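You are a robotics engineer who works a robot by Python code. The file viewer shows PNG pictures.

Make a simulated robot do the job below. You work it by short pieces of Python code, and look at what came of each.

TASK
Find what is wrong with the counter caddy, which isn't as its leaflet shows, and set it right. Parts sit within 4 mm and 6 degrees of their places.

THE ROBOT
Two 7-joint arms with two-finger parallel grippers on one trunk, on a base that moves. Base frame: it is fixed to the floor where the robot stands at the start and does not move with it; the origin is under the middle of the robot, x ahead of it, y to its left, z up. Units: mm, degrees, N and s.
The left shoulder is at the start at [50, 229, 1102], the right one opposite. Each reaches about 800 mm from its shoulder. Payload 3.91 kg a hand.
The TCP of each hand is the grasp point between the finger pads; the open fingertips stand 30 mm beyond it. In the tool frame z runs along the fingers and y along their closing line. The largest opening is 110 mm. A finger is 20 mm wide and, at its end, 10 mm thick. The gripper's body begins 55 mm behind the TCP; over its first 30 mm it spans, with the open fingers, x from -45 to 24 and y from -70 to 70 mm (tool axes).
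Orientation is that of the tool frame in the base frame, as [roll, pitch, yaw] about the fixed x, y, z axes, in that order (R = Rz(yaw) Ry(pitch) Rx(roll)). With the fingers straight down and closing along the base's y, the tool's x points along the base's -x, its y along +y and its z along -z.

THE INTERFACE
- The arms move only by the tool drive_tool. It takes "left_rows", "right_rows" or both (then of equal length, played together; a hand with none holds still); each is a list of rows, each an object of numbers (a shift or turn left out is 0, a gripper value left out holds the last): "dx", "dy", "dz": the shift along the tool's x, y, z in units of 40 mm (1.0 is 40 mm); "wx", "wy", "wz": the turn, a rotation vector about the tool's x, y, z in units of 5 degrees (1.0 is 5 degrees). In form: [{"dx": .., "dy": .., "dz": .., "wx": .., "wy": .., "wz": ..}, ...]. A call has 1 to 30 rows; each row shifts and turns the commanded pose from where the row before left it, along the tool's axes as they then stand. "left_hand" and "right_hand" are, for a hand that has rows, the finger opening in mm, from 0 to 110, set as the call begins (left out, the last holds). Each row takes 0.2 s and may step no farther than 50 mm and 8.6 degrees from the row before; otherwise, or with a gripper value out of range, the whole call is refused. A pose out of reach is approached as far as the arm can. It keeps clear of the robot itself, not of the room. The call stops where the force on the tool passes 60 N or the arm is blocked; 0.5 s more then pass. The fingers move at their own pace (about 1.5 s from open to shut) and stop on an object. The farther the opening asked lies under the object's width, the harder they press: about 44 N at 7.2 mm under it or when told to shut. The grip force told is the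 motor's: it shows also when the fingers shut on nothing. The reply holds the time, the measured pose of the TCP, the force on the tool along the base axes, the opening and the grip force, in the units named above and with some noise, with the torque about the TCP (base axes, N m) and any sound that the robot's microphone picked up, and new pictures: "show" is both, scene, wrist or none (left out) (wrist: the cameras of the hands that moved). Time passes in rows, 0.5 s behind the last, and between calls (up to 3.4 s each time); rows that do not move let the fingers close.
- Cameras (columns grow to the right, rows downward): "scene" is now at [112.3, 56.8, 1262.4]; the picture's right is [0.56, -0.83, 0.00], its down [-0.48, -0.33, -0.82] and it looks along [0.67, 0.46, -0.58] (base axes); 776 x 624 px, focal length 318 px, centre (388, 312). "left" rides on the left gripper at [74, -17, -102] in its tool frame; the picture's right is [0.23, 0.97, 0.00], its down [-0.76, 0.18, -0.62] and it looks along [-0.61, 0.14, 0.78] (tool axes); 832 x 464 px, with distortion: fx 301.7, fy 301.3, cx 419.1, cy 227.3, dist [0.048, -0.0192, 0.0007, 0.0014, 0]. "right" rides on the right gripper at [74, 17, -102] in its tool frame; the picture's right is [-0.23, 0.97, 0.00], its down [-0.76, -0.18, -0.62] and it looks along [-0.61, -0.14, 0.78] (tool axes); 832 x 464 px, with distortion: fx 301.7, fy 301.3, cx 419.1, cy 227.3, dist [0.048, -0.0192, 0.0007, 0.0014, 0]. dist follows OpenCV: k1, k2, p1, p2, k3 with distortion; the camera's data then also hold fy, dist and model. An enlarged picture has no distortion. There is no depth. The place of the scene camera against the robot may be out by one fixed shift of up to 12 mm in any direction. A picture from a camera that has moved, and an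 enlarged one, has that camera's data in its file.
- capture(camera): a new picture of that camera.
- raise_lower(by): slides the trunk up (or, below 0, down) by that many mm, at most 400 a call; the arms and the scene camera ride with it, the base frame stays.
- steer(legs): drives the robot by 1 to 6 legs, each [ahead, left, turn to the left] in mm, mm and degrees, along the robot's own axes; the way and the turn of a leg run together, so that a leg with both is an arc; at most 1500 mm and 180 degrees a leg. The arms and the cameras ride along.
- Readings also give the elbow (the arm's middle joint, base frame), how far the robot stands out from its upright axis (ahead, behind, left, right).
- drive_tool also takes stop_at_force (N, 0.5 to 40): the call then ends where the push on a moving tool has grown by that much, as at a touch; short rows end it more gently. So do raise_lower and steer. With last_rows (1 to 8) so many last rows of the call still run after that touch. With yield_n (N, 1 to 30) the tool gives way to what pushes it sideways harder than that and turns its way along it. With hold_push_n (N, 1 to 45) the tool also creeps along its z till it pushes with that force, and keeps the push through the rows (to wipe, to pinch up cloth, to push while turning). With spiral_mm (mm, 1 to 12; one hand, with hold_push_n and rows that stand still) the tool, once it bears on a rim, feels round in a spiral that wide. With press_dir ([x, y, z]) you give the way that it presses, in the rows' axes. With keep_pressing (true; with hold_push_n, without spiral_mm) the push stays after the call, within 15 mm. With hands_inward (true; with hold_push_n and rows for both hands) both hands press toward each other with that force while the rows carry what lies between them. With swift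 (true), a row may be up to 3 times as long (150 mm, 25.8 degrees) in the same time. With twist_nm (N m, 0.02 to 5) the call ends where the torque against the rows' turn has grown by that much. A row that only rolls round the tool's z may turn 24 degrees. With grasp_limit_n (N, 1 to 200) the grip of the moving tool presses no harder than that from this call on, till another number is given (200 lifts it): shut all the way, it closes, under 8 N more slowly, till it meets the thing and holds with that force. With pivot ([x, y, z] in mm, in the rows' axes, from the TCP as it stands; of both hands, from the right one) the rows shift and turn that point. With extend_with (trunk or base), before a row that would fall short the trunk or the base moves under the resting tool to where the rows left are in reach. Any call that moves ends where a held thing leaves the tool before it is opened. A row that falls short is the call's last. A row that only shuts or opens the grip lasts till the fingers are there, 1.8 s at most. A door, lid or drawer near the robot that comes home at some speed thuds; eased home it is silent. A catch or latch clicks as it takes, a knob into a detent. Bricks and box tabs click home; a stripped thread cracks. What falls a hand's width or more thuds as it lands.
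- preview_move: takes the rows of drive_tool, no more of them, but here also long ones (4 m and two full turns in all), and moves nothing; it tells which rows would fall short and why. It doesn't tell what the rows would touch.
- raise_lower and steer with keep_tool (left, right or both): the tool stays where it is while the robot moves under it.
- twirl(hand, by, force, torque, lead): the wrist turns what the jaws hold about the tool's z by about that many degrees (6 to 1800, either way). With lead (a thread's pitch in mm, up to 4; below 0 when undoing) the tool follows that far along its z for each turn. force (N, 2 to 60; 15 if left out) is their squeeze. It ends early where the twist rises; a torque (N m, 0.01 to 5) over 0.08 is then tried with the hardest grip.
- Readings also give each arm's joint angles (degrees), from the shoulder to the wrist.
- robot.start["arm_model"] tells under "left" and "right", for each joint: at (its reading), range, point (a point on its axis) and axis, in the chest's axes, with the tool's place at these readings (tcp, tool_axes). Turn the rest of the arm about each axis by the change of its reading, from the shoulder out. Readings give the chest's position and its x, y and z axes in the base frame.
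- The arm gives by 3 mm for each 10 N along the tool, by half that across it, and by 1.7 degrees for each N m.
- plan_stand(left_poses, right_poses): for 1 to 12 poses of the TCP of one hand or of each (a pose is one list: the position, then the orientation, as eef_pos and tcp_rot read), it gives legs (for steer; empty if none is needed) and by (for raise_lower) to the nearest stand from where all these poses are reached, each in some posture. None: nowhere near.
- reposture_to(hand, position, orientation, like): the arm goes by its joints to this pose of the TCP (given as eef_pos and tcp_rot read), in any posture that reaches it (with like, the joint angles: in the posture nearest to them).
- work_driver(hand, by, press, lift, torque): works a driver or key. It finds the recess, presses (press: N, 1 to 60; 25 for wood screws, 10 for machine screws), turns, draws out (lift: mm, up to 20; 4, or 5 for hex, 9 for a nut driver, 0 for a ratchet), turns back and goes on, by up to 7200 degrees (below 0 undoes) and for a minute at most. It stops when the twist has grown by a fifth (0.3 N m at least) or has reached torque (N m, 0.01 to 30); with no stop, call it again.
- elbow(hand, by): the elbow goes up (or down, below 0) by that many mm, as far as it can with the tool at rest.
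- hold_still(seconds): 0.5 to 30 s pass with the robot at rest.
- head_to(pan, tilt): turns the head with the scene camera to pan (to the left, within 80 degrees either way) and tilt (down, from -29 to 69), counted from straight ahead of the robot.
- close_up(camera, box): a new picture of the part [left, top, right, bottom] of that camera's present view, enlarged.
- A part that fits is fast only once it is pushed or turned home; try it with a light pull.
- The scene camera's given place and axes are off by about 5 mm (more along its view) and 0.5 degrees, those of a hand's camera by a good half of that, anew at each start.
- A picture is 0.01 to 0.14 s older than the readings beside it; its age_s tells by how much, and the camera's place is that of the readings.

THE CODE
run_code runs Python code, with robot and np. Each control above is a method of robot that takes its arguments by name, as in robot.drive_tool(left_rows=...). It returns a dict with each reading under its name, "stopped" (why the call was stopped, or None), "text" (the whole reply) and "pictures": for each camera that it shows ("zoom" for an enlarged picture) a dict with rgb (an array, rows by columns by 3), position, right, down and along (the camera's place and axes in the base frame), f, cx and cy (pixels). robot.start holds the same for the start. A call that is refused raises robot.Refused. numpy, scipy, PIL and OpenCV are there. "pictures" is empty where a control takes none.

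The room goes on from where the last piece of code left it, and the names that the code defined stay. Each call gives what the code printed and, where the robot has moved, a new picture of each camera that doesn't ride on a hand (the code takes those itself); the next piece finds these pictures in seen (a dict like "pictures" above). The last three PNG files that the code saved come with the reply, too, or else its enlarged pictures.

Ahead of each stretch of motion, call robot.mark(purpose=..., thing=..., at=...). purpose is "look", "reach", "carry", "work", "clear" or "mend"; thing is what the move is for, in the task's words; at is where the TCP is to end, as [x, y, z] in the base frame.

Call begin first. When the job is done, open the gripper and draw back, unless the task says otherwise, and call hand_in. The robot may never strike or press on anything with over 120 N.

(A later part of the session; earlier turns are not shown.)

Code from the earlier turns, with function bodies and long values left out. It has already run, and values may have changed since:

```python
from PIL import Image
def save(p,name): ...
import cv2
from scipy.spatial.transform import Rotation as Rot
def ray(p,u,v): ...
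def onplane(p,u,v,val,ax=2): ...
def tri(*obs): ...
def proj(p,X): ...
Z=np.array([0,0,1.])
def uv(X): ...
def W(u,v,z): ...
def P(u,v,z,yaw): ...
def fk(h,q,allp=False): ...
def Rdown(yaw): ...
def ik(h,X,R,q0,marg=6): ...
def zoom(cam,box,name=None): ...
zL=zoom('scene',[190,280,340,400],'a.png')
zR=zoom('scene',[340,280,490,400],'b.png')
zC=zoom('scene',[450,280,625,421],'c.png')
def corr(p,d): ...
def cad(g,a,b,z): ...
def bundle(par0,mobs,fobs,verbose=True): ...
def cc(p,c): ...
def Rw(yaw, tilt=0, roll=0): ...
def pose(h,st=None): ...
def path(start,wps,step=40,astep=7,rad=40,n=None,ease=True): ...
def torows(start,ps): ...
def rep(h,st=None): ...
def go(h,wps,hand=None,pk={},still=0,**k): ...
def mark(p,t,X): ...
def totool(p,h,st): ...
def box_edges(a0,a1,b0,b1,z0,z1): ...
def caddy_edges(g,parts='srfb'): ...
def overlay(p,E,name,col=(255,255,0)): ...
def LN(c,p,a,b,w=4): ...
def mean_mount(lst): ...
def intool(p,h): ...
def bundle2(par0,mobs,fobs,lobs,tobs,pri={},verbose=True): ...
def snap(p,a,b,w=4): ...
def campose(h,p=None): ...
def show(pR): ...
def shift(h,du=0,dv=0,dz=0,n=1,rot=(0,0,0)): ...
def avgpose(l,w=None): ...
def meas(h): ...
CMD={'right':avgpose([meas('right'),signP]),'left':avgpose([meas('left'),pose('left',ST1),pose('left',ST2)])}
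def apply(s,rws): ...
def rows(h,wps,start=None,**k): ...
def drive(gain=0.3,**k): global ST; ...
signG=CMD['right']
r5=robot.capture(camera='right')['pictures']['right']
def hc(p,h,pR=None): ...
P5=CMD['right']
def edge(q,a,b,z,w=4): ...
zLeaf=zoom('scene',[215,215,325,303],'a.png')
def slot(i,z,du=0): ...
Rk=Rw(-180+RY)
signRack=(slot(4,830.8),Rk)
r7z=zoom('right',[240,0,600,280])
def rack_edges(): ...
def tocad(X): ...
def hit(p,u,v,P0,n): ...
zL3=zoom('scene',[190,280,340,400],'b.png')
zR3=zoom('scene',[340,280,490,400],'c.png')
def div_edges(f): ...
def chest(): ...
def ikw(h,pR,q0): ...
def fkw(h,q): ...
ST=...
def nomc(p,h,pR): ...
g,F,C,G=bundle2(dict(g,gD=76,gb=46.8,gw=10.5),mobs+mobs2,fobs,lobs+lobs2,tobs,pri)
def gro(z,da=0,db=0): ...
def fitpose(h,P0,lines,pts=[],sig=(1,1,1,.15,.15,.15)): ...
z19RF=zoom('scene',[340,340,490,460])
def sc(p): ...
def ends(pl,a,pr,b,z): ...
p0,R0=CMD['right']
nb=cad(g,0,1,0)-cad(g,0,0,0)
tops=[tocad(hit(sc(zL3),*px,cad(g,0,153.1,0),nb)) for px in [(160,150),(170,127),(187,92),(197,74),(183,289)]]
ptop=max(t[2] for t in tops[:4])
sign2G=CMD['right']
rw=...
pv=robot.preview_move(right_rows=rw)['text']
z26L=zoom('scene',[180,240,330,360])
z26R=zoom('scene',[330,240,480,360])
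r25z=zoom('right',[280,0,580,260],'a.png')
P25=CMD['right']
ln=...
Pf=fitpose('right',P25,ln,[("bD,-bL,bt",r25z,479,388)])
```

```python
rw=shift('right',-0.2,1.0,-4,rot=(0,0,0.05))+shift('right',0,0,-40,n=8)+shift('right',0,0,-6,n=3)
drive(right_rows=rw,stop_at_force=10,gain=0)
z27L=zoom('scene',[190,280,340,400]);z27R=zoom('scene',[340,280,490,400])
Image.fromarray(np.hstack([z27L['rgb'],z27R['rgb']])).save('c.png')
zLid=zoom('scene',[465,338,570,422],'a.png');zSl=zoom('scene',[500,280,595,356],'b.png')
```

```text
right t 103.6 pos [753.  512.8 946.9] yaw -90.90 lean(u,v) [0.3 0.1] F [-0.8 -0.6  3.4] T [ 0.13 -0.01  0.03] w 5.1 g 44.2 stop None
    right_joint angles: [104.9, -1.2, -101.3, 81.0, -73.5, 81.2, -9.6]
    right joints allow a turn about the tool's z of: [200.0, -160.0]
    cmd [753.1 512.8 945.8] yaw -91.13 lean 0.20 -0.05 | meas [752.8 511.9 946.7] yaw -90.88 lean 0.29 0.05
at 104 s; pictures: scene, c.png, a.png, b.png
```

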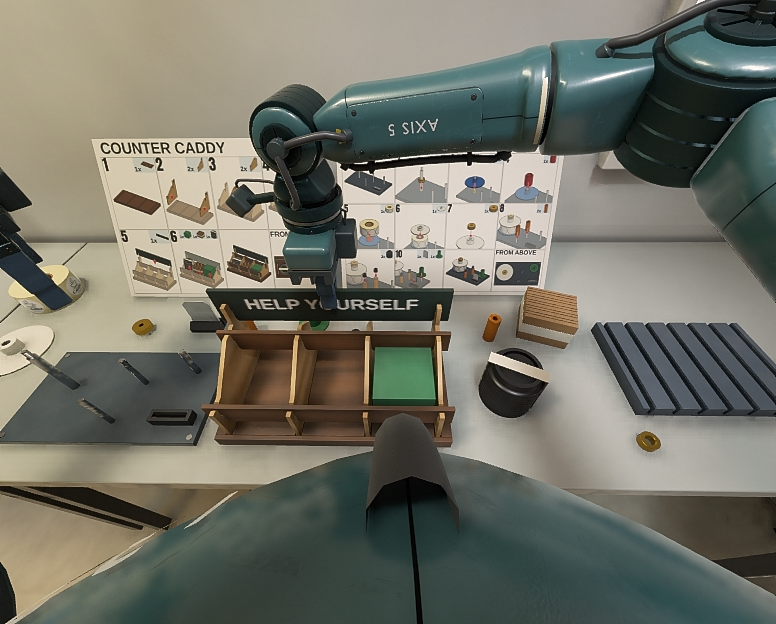

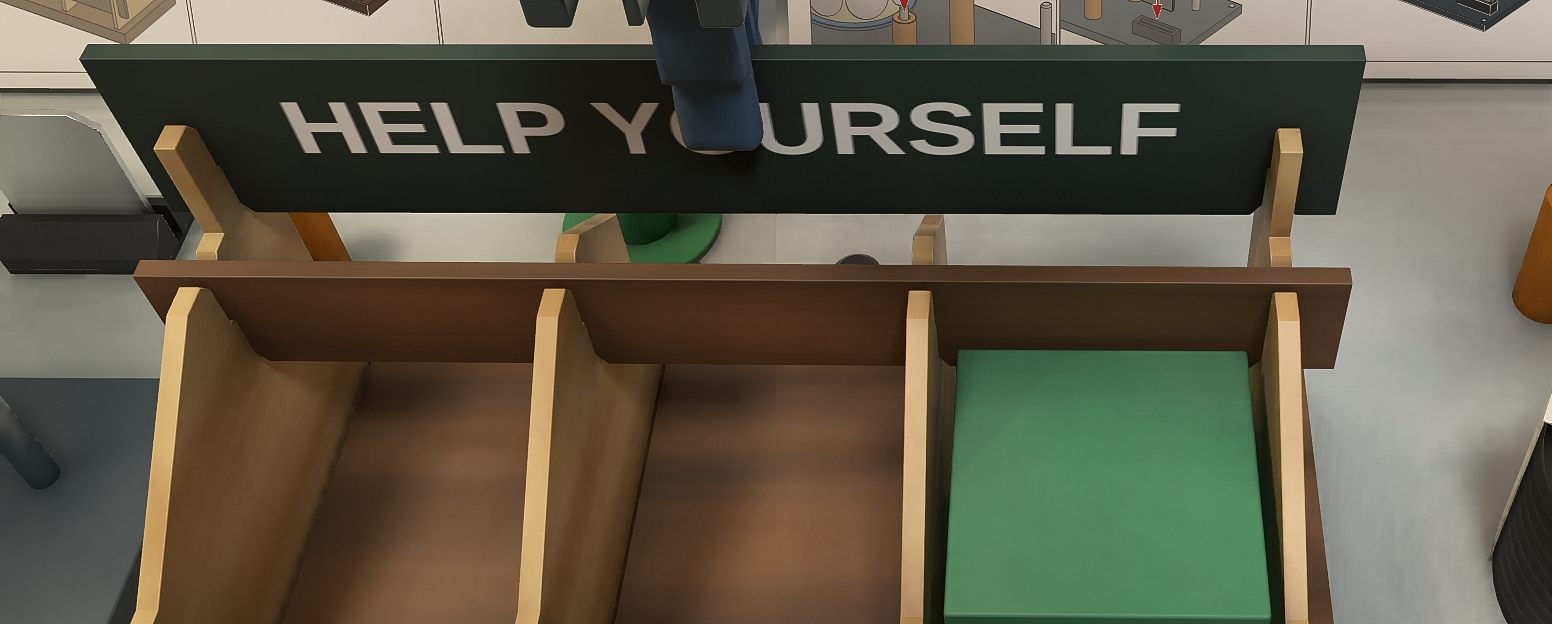

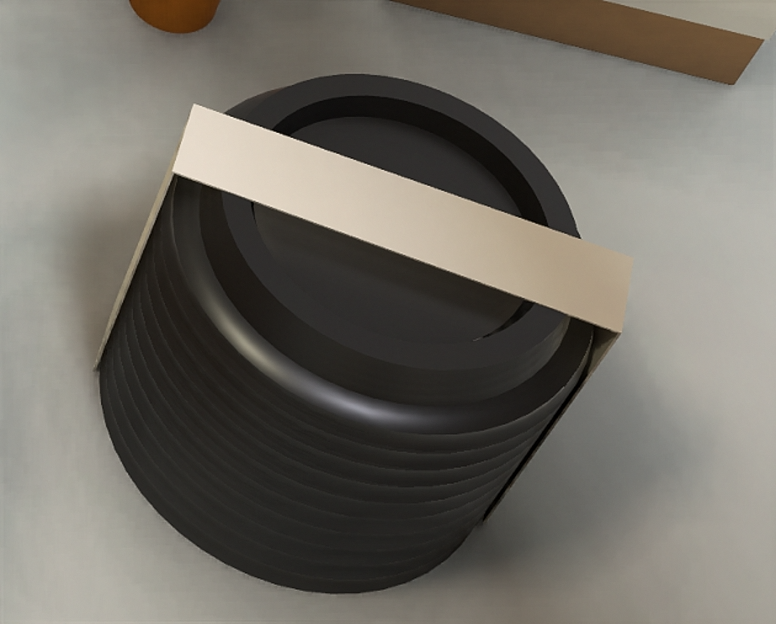

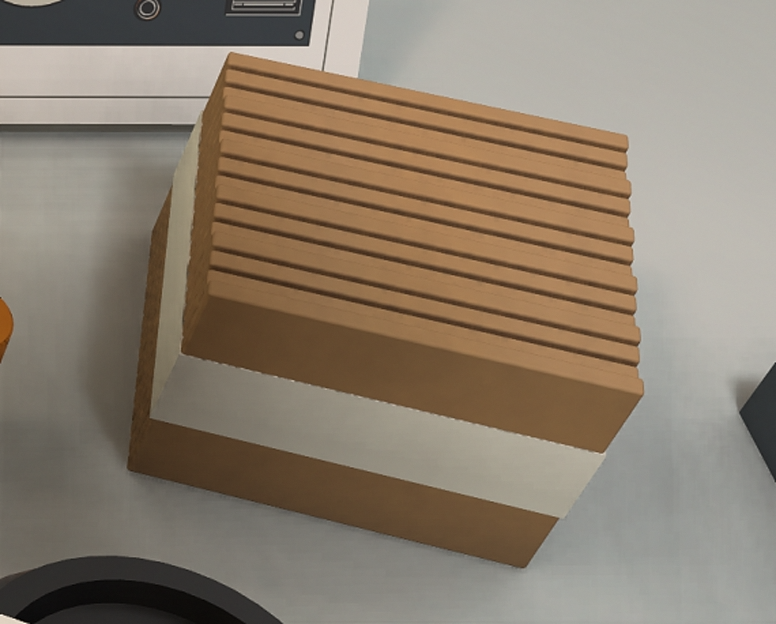

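```python
src=np.float32([[417.5,295],[732,295.5],[741.5,447.5],[433,446.5]])
k=4;dst=np.float32([[0,0],[339.3,0],[339.3,164.4],[0,164.4]])*k+20
H=cv2.getPerspectiveTransform(src,dst);Image.fromarray(cv2.warpPerspective(zLeaf['rgb'],H,(1400,700),flags=cv2.INTER_CUBIC)).save('a.png')
p=sc(zC)
b=np.array([onplane(p,*px,841.9) for px in [(183,320),(171,360),(446,411),(439,457)]]);lidC=b.mean(0);d=uv((b[0]+b[1]-b[2]-b[3])/2);print('lids',uv(lidC),np.linalg.norm(d),np.degrees(np.arctan2(-d[0],d[1])),np.linalg.norm(b[0]-b[1]))
def circ(c,r,z): 
    t=np.linspace(0,2*np.pi,49);Pp=[np.array([c[0]+r*np.cos(a),c[1]+r*np.sin(a),z]) for a in t];return list(zip(Pp[:-1],Pp[1:]))
EL=circ(lidC,41.5,761)+circ(lidC,41.5,831)+circ(lidC,35,841.3)
for z in (820,821,822):
    s=np.array([onplane(p,*px,z) for px in [(334,158),(570,212),(562,73),(346,30)]]);su=np.array([uv(a) for a in s])
    print(z,su.mean(0),[round(np.linalg.norm(su[i]-su[i-1]),1) for i in range(4)],[round(np.degrees(np.arctan2(*(su[i]-su[i-1])[1::-1]))%90-90,1) for i in range(4)])
s=np.array([onplane(p,*px,821.5) for px in [(334,158),(570,212),(562,73),(346,30)]])
ES=[(s[i],s[i-1]) for i in range(4)]+[(s[i],s[i]-Z*60.5) for i in range(4)]+[(s[i]-Z*60.5,s[i-1]-Z*60.5) for i in range(4)]
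overlay(p,EL+ES,'b.png');overlay(hc(r5,'right',P5),EL+ES,'c.png')
print('sugar',[tocad(onplane(sc(z19RF),*px,784.6)) for px in [(180,428),(470,431)]],[tocad(onplane(sc(z19RF),*px,857)) for px in [(168,307),(495,309),(181,41),(471,43)]])
```

```text
lids [692.8 243.7 841.9] 85.0256146078131 -25.564879202527106 17.72844869989419
820 [833.8 139.3 820. ] [np.float64(77.8), np.float64(86.5), np.float64(79.1), np.float64(86.2)] [np.float64(-19.9), np.float64(-19.3), np.float64(-19.7), np.float64(-18.4)]
821 [832.8 140.  821. ] [np.float64(77.7), np.float64(86.3), np.float64(78.9), np.float64(86.0)] [np.float64(-19.9), np.float64(-19.3), np.float64(-19.7), np.float64(-18.4)]
822 [831.9 140.7 822. ] [np.float64(77.5), np.float64(86.1), np.float64(78.8), np.float64(85.8)] [np.float64(-19.9), np.float64(-19.3), np.float64(-19.7), np.float64(-18.4)]
sugar [array([-54.9, -58.8, 784.6]), array([ -54.9, -141.1,  784.6])] [array([-54.3, -58.8, 857. ]), array([ -54. , -141.1,  857. ]), array([ 27.8, -58.6, 857. ]), array([  27.7, -141.2,  857. ])]
at 104 s; pictures: a.png, b.png, c.png
```

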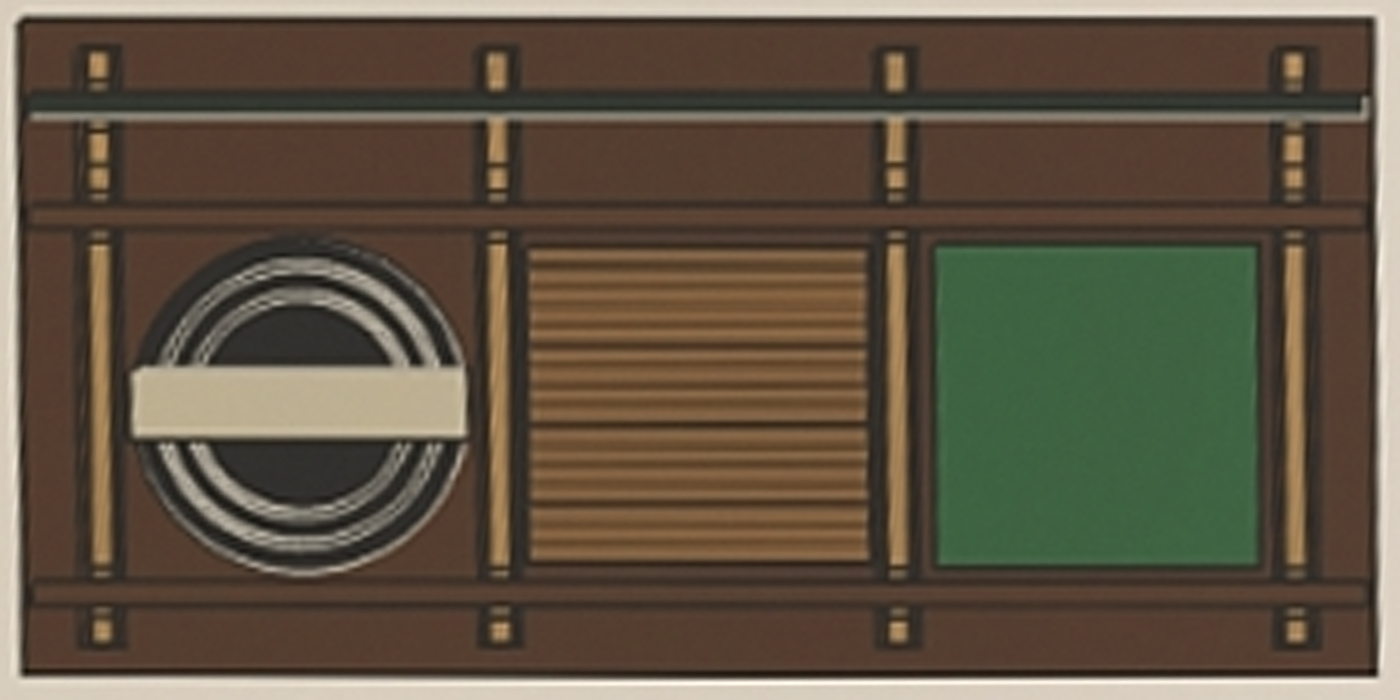

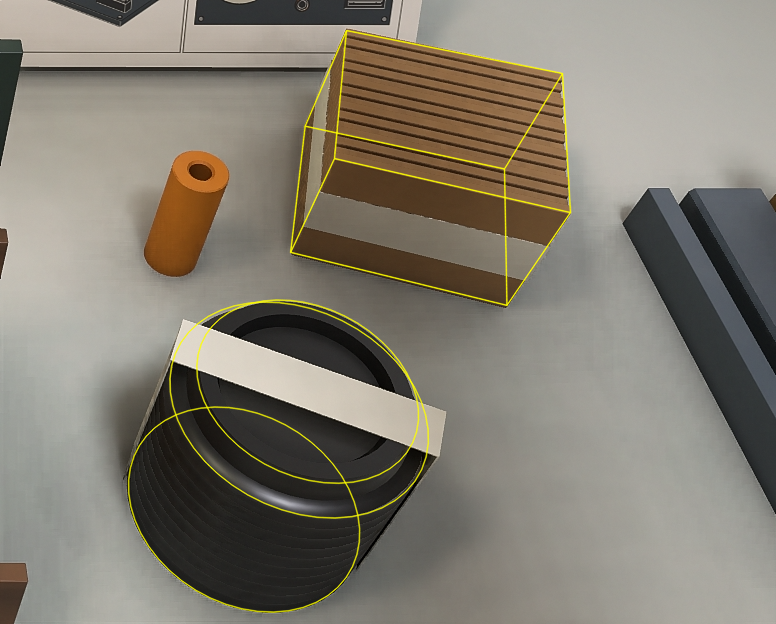

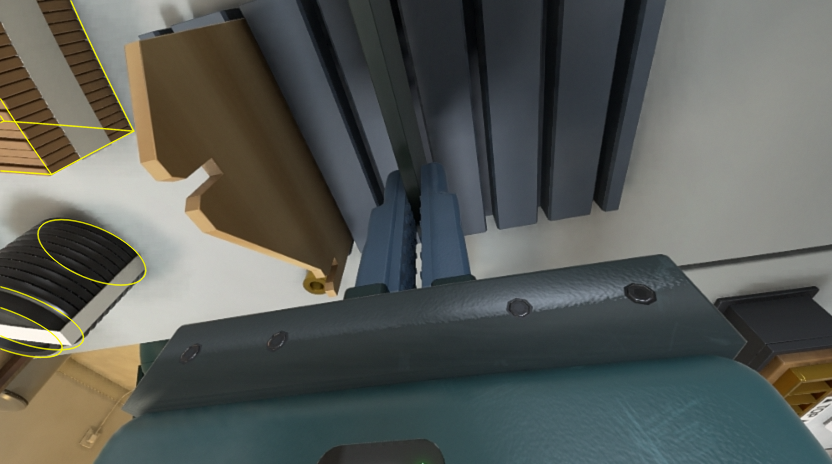

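```python
def Rz(d): return Rot.from_euler('z',d,degrees=True).as_matrix()
slC=W(832.3,140.3,821.5);slY=-19.2;TL=28
def sl_pose(top,yaw):
    R=Rz(yaw)@Rw(-180,tilt=TL);tip=top+Rz(yaw)@W(-24,0,-9.8);return tip-30*R[:,2],R
slP=sl_pose(slC,slY);slT=sl_pose(cad(g,-14.2,0,864.6),g['yaw'])
print(show(slP),show(slT),'tube',uv(onplane(sc(zC),171,255,761)))
def pv(h,wps,start=None):
    rw=torows(start or CMD[h],wps);return robot.preview_move(**{h+'_rows':rw})['text']
up=lambda P,z:(P[0]+Z*z,P[1])
seq=[up(CMD['right'],60),up(slP,130),slP,up(slP,190),up(slT,150),slT,up(slT,120)]
print(pv('right',seq))
for yw in (-42,-138):
    lp=(np.r_[lidC[:2],850],Rw(-25.6+yw));lt=(cad(g,-14.2,99.7,887),Rw(g['yaw']+yw))
    print(yw,pv('right',seq+[up(lp,130),lp,up(lp,190),up(lt,130),lt]))
    print(ikw('right',lt,ST['right_joint angles']))
lp=(np.r_[lidC[:2],850],Rw(-25.6-42));lt=(cad(g,-14.2,99.7,887),Rw(g['yaw']-42))
print('left',ikw('left',lp,[90,0,-90,80,80,-80,0]),ikw('left',lt,[90,40,-90,120,80,-80,0]))
print(ikw('right',slP,ST['right_joint angles']),ikw('right',slT,ST['right_joint angles']))
```

```text
[796.3 152.8 838.2] yaw 160.80 lean 26.32 -8.88 [639.9 513.2 881.3] yaw 178.97 lean 28.00 -0.48 tube [808.7 245.2 761. ]
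every row is in reach
-42 every row is in reach
(array([ 85.4, -17. , -90. ,  74.6, -94.6,  89.8, -45.1]), np.float64(3.396059300278997))
-138 every row is in reach
(array([ 85.4, -17. , -90. ,  74.6, -94.6,  89.8,  50.9]), np.float64(3.3452137435444134))
left (array([ 78.9, -17. , -90. ,  71.5,  78.9, -89.4,  20.7]), np.float64(2.6459636816452483)) (array([ 87.2,  53.8, -92. , 127.6,  86.1, -87.6,  30.6]), np.float64(0.0008315890768334438))
(array([  82.5,   60.2, -100. ,  118.7, -130.1,   74. ,   86.7]), np.float64(0.00335369627075194)) (array([ 100.6,   -8.6, -105.9,  114.3, -110.8,   86. ,  127.2]), np.float64(0.0012399072159474406))
at 104 s; pictures: scene
```

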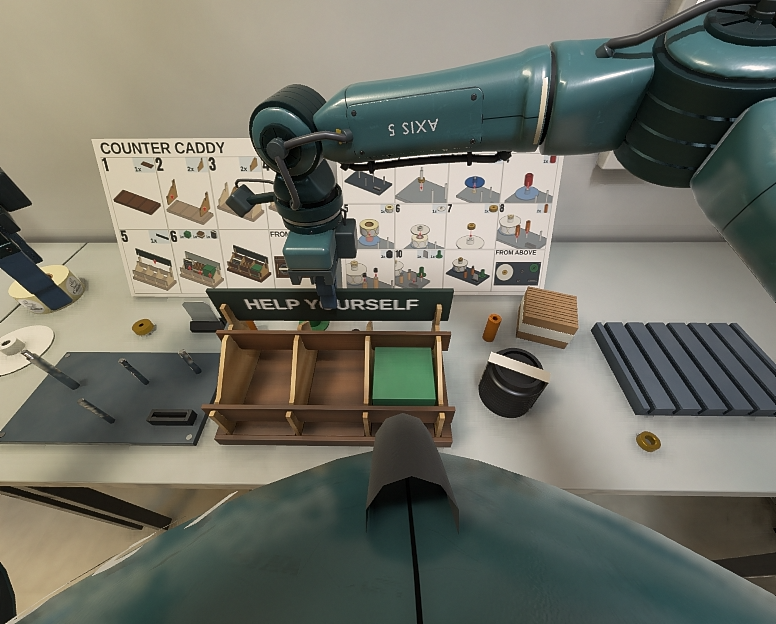

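```python
mark('clear','sign',CMD['right'][0]+Z*70)
drive(right_rows=shift('right',0,-0.8,1.2)+[{}],right_hand=104,gain=0.3)
mark('reach','sleeves',slP[0])
rw=rows('right',[up(CMD['right'],75),up(slP,160),up(slP,30)],rad=40,step=38,astep=7.5)
t=robot.preview_move(right_rows=rw)['text'];print(len(rw),t);assert t.startswith('every')
drive(right_rows=rw,gain=0.4)
P26=CMD['right'];r26z=zoom('right',[200,0,680,290],'a.png')
overlay(hc(r26z,'right'),ES,'b.png')
z28L=zoom('scene',[190,280,340,400]);z28R=zoom('scene',[340,280,490,400])
Image.fromarray(np.hstack([z28L['rgb'],z28R['rgb']])).save('c.png')
```

```text
right t 104.5 pos [753.5 511.9 946.5] yaw -90.80 lean(u,v) [ 0.3 -0.2] F [ 0.4 -0.  -0.1] T [ 0.02  0.05 -0.01] w 58.9 g 1.4 stop None
    right_joint angles: [105.0, -1.1, -101.4, 81.0, -73.5, 81.3, -9.5]
    right joints allow a turn about the tool's z of: [200.0, -160.0]
    cmd [753.1 512.  947. ] yaw -91.13 lean 0.20 -0.05 | meas [753.7 512.2 946.8] yaw -90.83 lean 0.33 -0.23
23 every row is in reach
right t 110.0 pos [795.1 152.4 868.7] yaw 160.60 lean(u,v) [26.23 -8.85] F [0.9 0.9 0.6] T [-0.   -0.01  0.  ] w 103.4 g 0.0 stop None
    right_joint angles: [108.3, 56.3, -125.3, 120.2, -121.5, 65.9, 92.7]
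    right joints allow a turn about the tool's z of: [80.0, -270.0]
    cmd [796.3 152.8 868.2] yaw 160.80 lean 26.32 -8.88 | meas [795.9 151.5 868.7] yaw 160.58 lean 26.27 -8.85
at 110 s; pictures: scene, a.png, b.png, c.png
```

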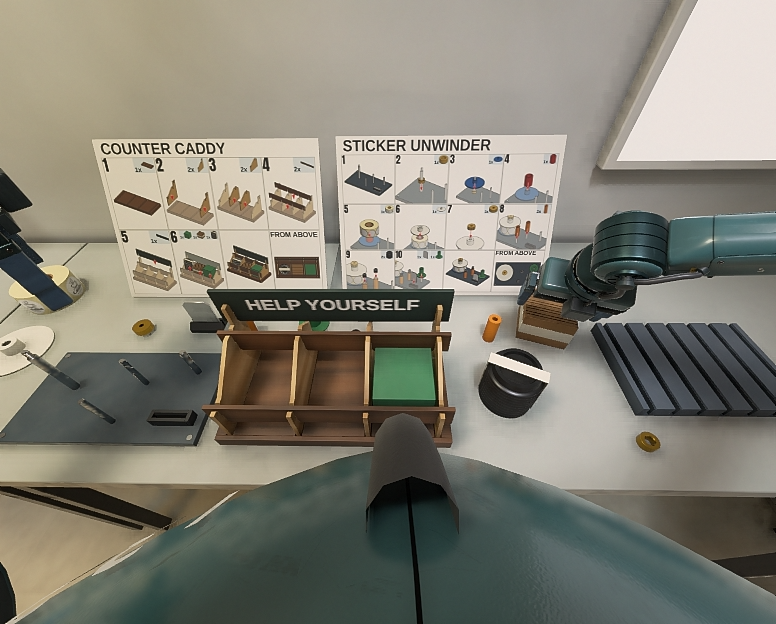

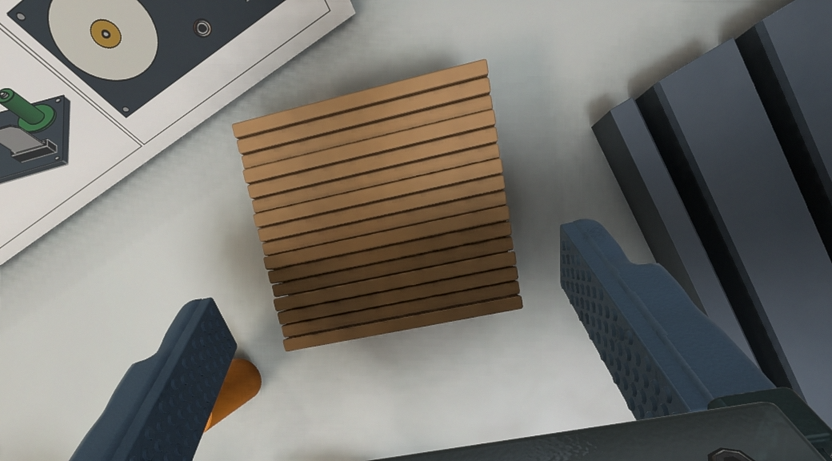

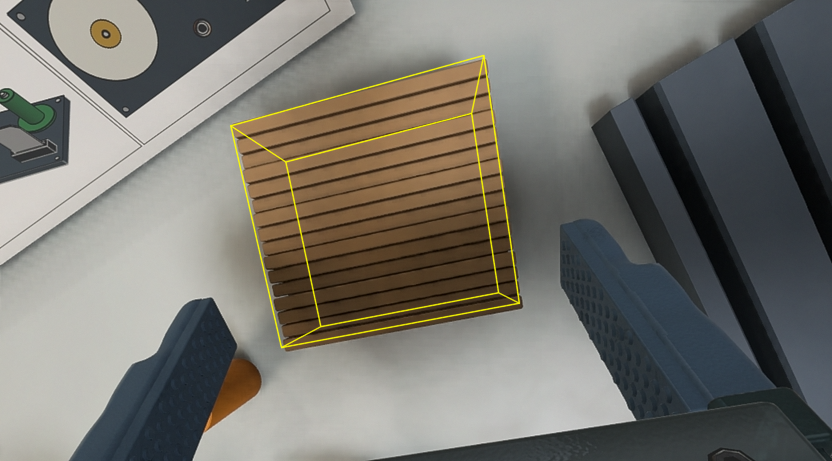

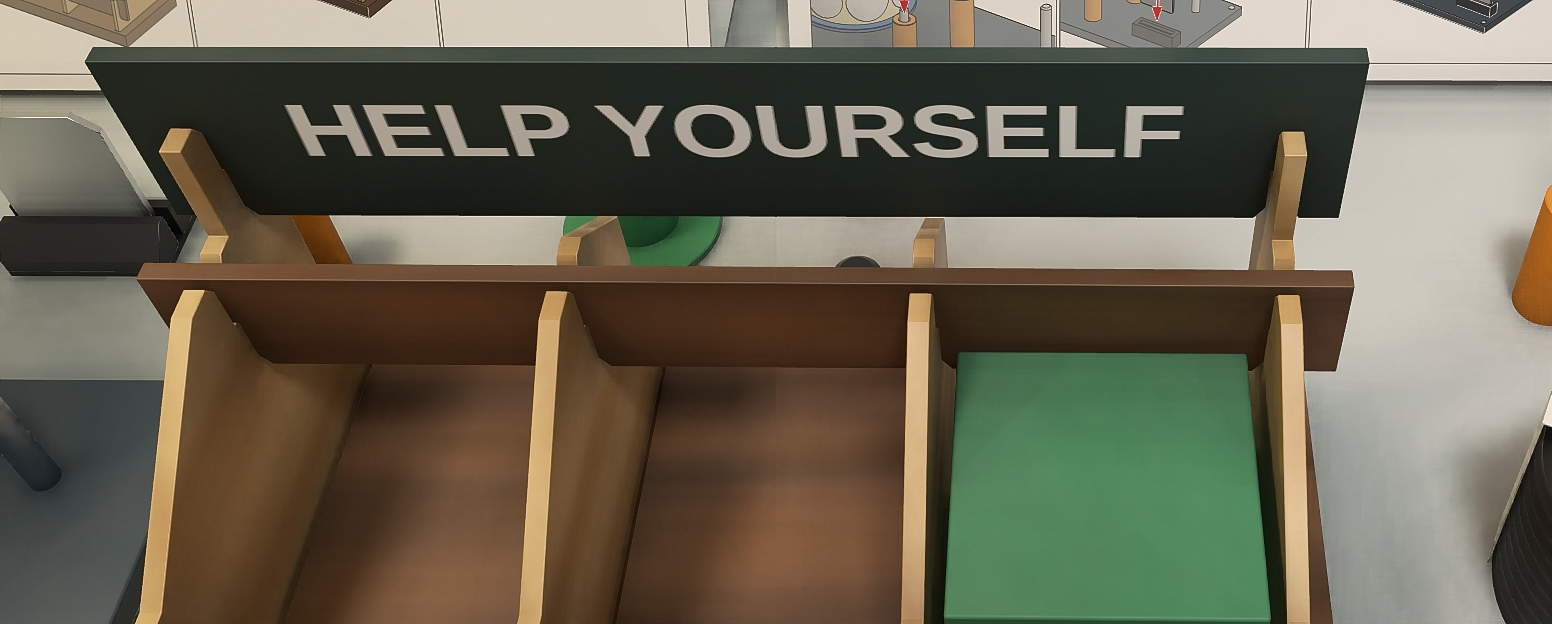

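```python
q=hc(r26z,'right',P26)
pxs=[(285,352),(523,308),(486,59),(231,124)]
T4=[tri((q,*a),(sc(zC),*b)) for a,b in zip(pxs,[(334,158),(570,212),(562,73),(346,30)])];print([(uv(a),e) for a,e in T4])
ztop=np.mean([a[2] for a,e in T4])
su=np.array([uv(onplane(q,*a,ztop)) for a in pxs])
angs=[np.degrees(np.arctan2(*(su[i]-su[i-1])[1::-1]))%90-90 for i in range(4)]
print(su.mean(0),[round(np.linalg.norm(su[i]-su[i-1]),1) for i in range(4)],np.round(angs,1))
assert abs(ztop-821.5)<2
slC=W(*su.mean(0));slY=float(np.mean(angs));slP=sl_pose(slC,slY)
go('right',[slP],pk=dict(step=15),gain=0.4)
drive(right_rows=[{}]*3,right_hand=0)
slG=CMD['right'];r27z=zoom('right',[200,0,680,290],'a.png');zoom('scene',[490,260,620,365],'b.png');
```

```text
[(array([808.2, 194.3, 822.4]), [0.9, 0.9]), (array([779.8, 113.4, 823. ]), [0.8, 0.8]), (array([854.1,  86.9, 822.7]), [0.5, 0.5]), (array([883.2, 167.6, 821. ]), [0.0, 0.0])]
[830.8 140.  822.3] [np.float64(79.6), np.float64(85.8), np.float64(79.2), np.float64(85.8)] [-19.4 -19.3 -19.4 -19.6]
right t 111.2 pos [794.5 154.8 838.9] yaw 160.70 lean(u,v) [26.34 -8.83] F [-0.2  1.1 -0.2] T [-0.04  0.02  0.01] w 103.4 g 0.0 stop None
    right_joint angles: [101.6, 56.2, -123.1, 118.9, -126.5, 65.3, 94.4]
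    right joints allow a turn about the tool's z of: [80.0, -270.0]
    cmd [794.9 152.6 839. ] yaw 160.61 lean 26.29 -8.97 | meas [794.6 153.  839. ] yaw 160.64 lean 26.36 -8.90
right t 112.3 pos [794.5 154.7 838.9] yaw 160.80 lean(u,v) [26.35 -8.79] F [-0.9  1.  -0.1] T [ 0.    0.02 -0.05] w 85.4 g 43.5 stop None
    right_mean force: [0.0, -0.13, -0.04]
    right_joint angles: [101.6, 56.2, -123.1, 118.9, -126.5, 65.3, 94.4]
    right joints allow a turn about the tool's z of: [80.0, -270.0]
    cmd [794.8 152.8 839. ] yaw 160.62 lean 26.31 -8.94 | meas [794.7 152.9 838.9] yaw 160.70 lean 26.37 -8.87
at 112 s; pictures: scene, a.png, b.png
```

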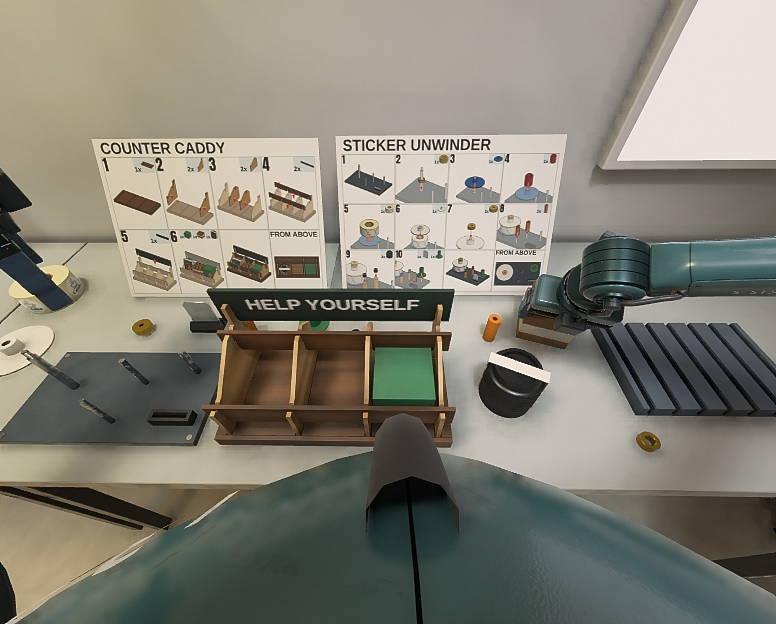

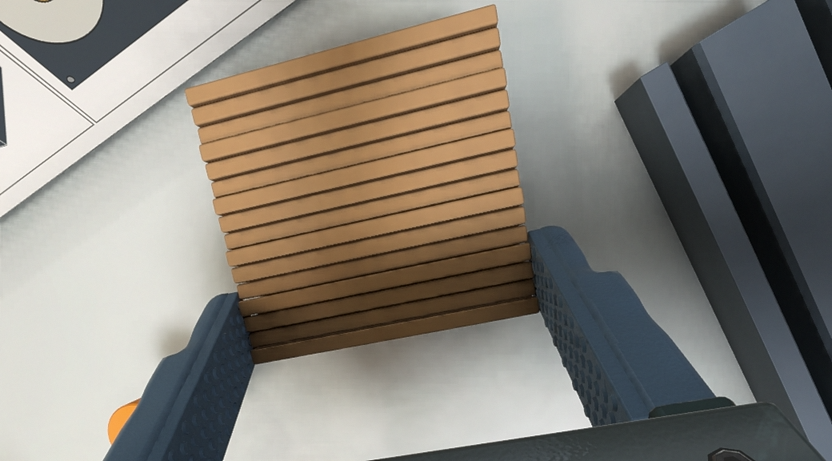

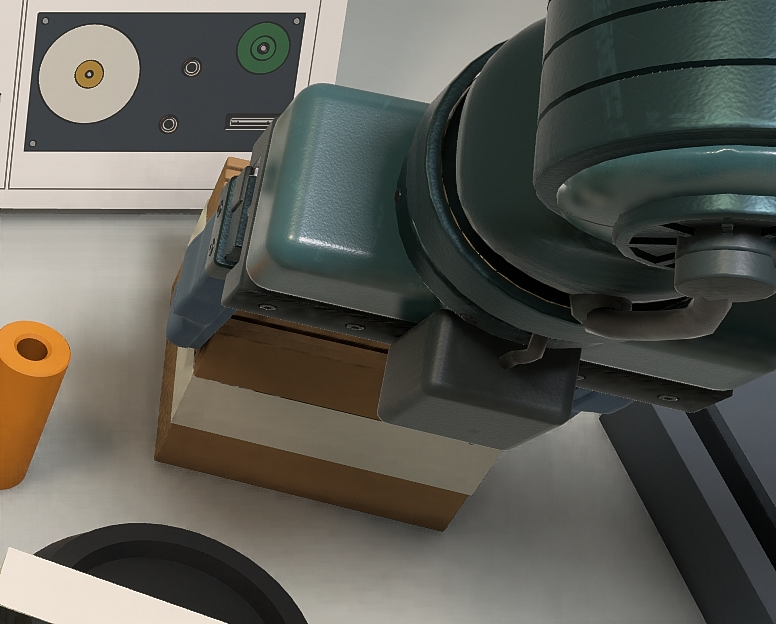

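```python
mark('carry','sleeves, into the middle bay',slT[0])
go('right',[up(slG,25)],pk=dict(n=3,ease=False),gain=0.2)
r28z=zoom('right',[200,0,680,290],'a.png')
def track(a,b,pts):
    A=cv2.cvtColor(a['rgb'],cv2.COLOR_RGB2GRAY);B=cv2.cvtColor(b['rgb'],cv2.COLOR_RGB2GRAY)
    p1,st,_=cv2.calcOpticalFlowPyrLK(A,B,np.float32(pts).reshape(-1,1,2),None,winSize=(25,25),maxLevel=2);return p1.reshape(-1,2)-np.float32(pts)
d=track(r27z,r28z,[(188,93),(494,10)]);print(d)
assert np.abs(d).max()<6 and ST['right_width']>83
rw=rows('right',[up(slG,212),up(slT,165),up(slT,88)],rad=40,step=34)
t=robot.preview_move(right_rows=rw)['text'];print(len(rw),t);assert t.startswith('every')
drive(right_rows=rw,gain=0.4)
P29=CMD['right'];r29z=zoom('right',[200,0,680,290],'b.png');z29=zoom('scene',[250,270,420,440],'c.png')
```

```text
right t 113.4 pos [795.4 153.6 864.2] yaw 160.60 lean(u,v) [26.36 -8.78] F [-0.2  0.  -0.7] T [0.02 0.05 0.01] w 85.4 g 44.3 stop None
    right_joint angles: [104.4, 57.5, -121.3, 120.2, -122.8, 67.7, 91.8]
    right joints allow a turn about the tool's z of: [80.0, -270.0]
    cmd [794.8 152.8 863.9] yaw 160.65 lean 26.33 -8.92 | meas [795.3 151.8 863.7] yaw 160.57 lean 26.30 -8.87
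[[-6.7 20.3]
 [ 0.4 -0.6]]
Traceback (most recent call last):
  File "code59", line 9, in <module>
    assert np.abs(d).max()<6 and ST['right_width']>83
           ^^^^^^^^^^^^^^^^^^^^^^^^^^^^^^^^^^^^^^^^^^
AssertionError
at 113 s; pictures: scene, a.png
```

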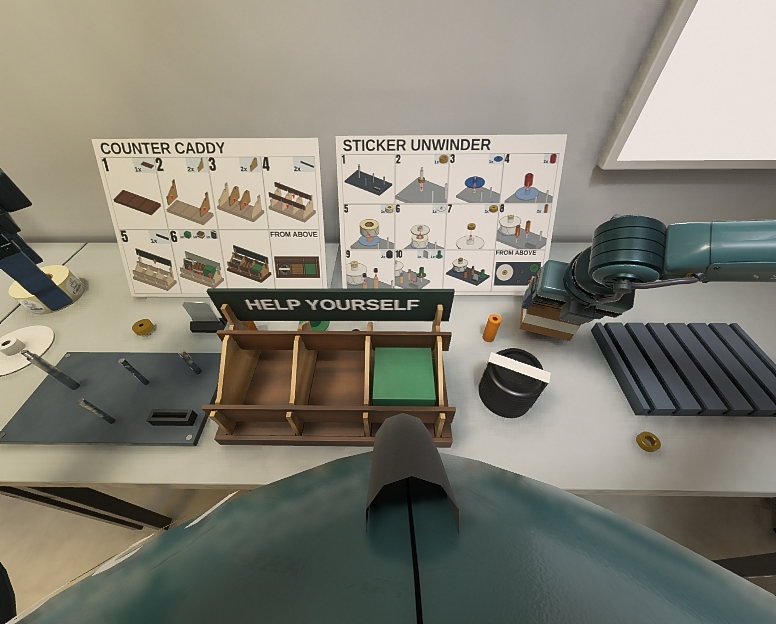

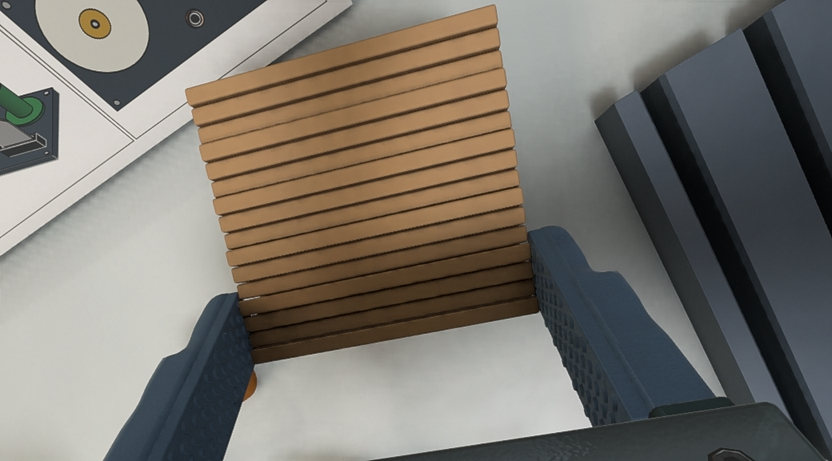

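```python
rw=rows('right',[up(slG,212),up(slT,165),up(slT,88)],rad=40,step=34)
t=robot.preview_move(right_rows=rw)['text'];print(len(rw),t);assert t.startswith('every')
drive(right_rows=rw,gain=0.4)
P29=CMD['right'];r29z=zoom('right',[200,0,680,290],'b.png');z29=zoom('scene',[250,270,420,440],'c.png')
def panels():
    E=[]
    for bb in (149.6,49.85,-49.85,-149.6): E+=div_edges(lambda a,b,z:cad(g,a,b+bb,770.4+z))
    return E
overlay(hc(r29z,'right'),panels()+caddy_edges(g,'rf'),'a.png')
```

```text
22 every row is in reach
right t 118.2 pos [638.8 515.7 967.9] yaw 179.00 lean(u,v) [27.99 -0.67] F [-0.8  0.2 -1.4] T [ 0.    0.01 -0.01] w 85.4 g 44.0 stop None
    right_joint angles: [121.0, -7.2, -101.1, 114.3, -91.5, 78.9, 122.4]
    right joints allow a turn about the tool's z of: [50.0, -290.0]
    cmd [639.9 513.2 969.3] yaw 178.97 lean 28.00 -0.48 | meas [639.3 514.  968.5] yaw 178.99 lean 27.95 -0.73
at 118 s; pictures: scene, b.png, c.png, a.png
```

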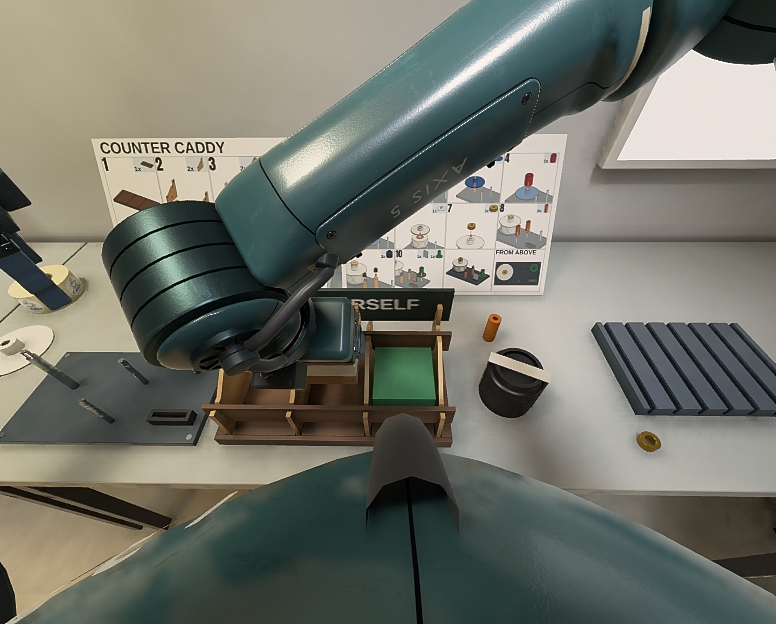

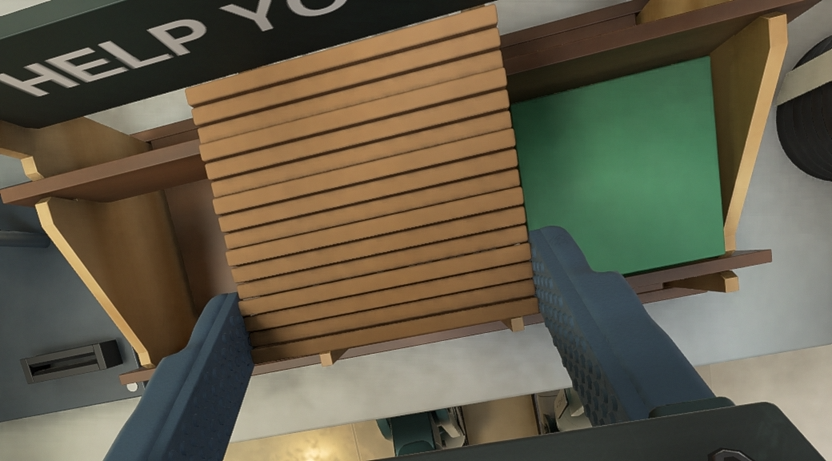

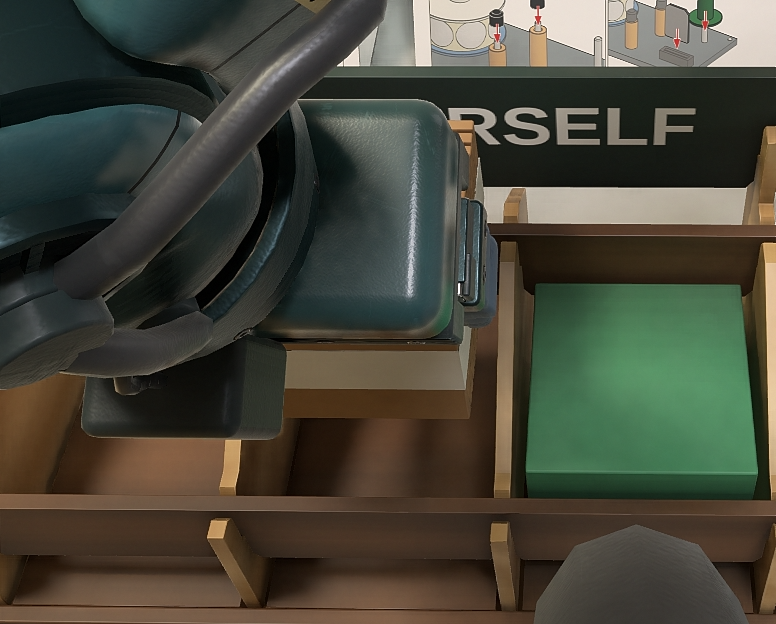

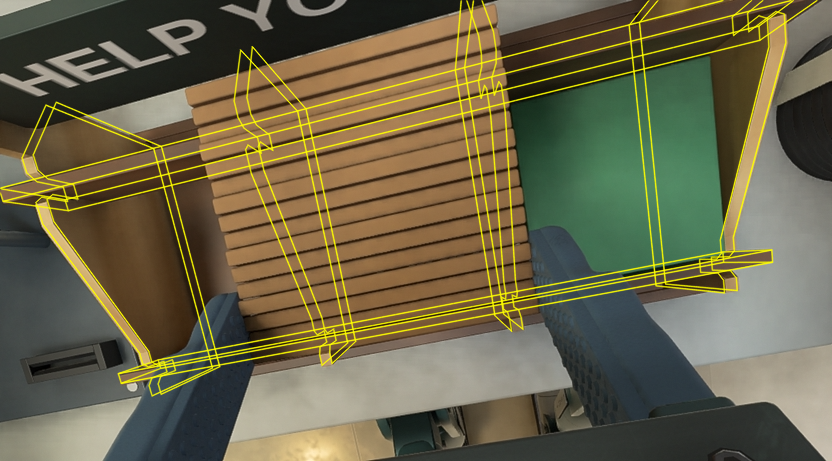

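```python
q=hc(r29z,'right',P29);zt_=P29[0][2]-16.7
c4=np.array([tocad(onplane(q,*a,zt_)) for a in [(253,364),(538,313),(495,4),(185,89)]]);print(c4,c4.mean(0))
e=np.array([-14.2,0])-c4.mean(0)[:2];assert np.abs(e).max()<3
tg=(np.r_[(P29[0]+W(e[0],e[1],0))[:2],880.0],slT[1])
go('right',[(np.r_[tg[0][:2],963],tg[1]),tg],pk=dict(n=18,ease=False,rad=2),stop_at_force=3,gain=0.3)
r30z=zoom('right',[200,0,680,290],'b.png');z30=zoom('scene',[250,300,420,440],'c.png')
```

```text
[[-53.7  43.4 952.3]
 [-54.1 -42.2 952.3]
 [ 25.6 -42.7 952.3]
 [ 25.7  43.  952.3]] [-14.1   0.4 952.3]
right t 122.2 pos [640.  513.6 878.4] yaw 178.90 lean(u,v) [27.99 -0.72] F [-0.4  0.4 -0.6] T [ 0.02  0.04 -0.02] w 85.4 g 43.9 stop None
    right_joint angles: [113.1, -13.3, -112.9, 113.8, -103.1, 72.8, 131.2]
    right joints allow a turn about the tool's z of: [40.0, -250.0]
    cmd [639.5 513.1 880. ] yaw 178.97 lean 28.00 -0.48 | meas [640.5 512.3 878.8] yaw 178.89 lean 28.03 -0.73
at 122 s; pictures: scene, b.png, c.png
```

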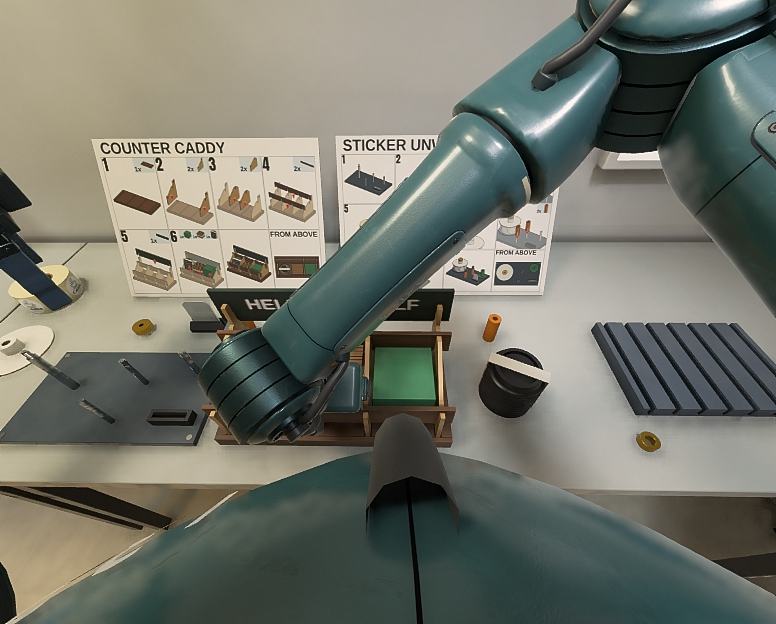

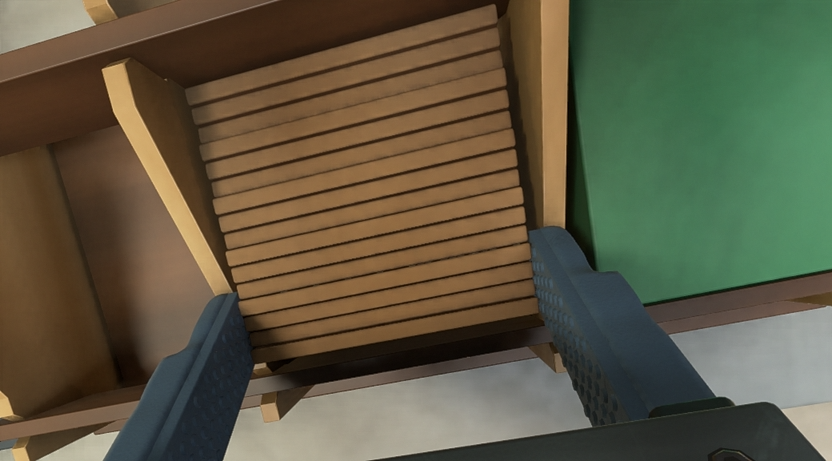

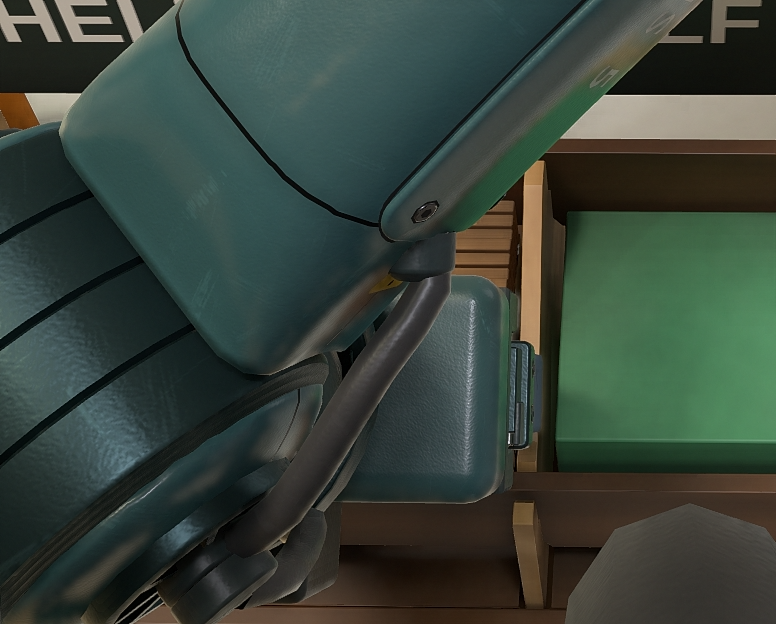

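```python
mark('clear','sleeves',CMD['right'][0]+Z*100)
drive(right_rows=[{}]*2,right_hand=104,gain=0.3)
P31=CMD['right'];r31z=zoom('right',[200,0,680,290],'b.png')
def cbox(*a): return [(cad(g,*x),cad(g,*y)) for x,y in box_edges(*a)]
overlay(hc(r31z,'right'),panels()+caddy_edges(g,'rf')+cbox(-14.2-39.7,-14.2+39.7,-42.9,42.9,845,845.01),'a.png')
```

```text
right t 123.0 pos [639.8 513.9 878.5] yaw 179.00 lean(u,v) [27.99 -0.67] F [ 0.1  1.1 -0.1] T [-0.    0.03 -0.03] w 103.3 g 0.0 stop None
    right_mean force: [-0.28, 0.29, 0.16]
    right_joint angles: [113.1, -13.3, -112.9, 113.8, -103.0, 72.8, 131.1]
    right joints allow a turn about the tool's z of: [40.0, -250.0]
    cmd [639.8 512.9 879.6] yaw 178.95 lean 28.01 -0.56 | meas [640.3 512.5 878.9] yaw 178.95 lean 28.02 -0.71
at 123 s; pictures: scene, b.png, a.png
```

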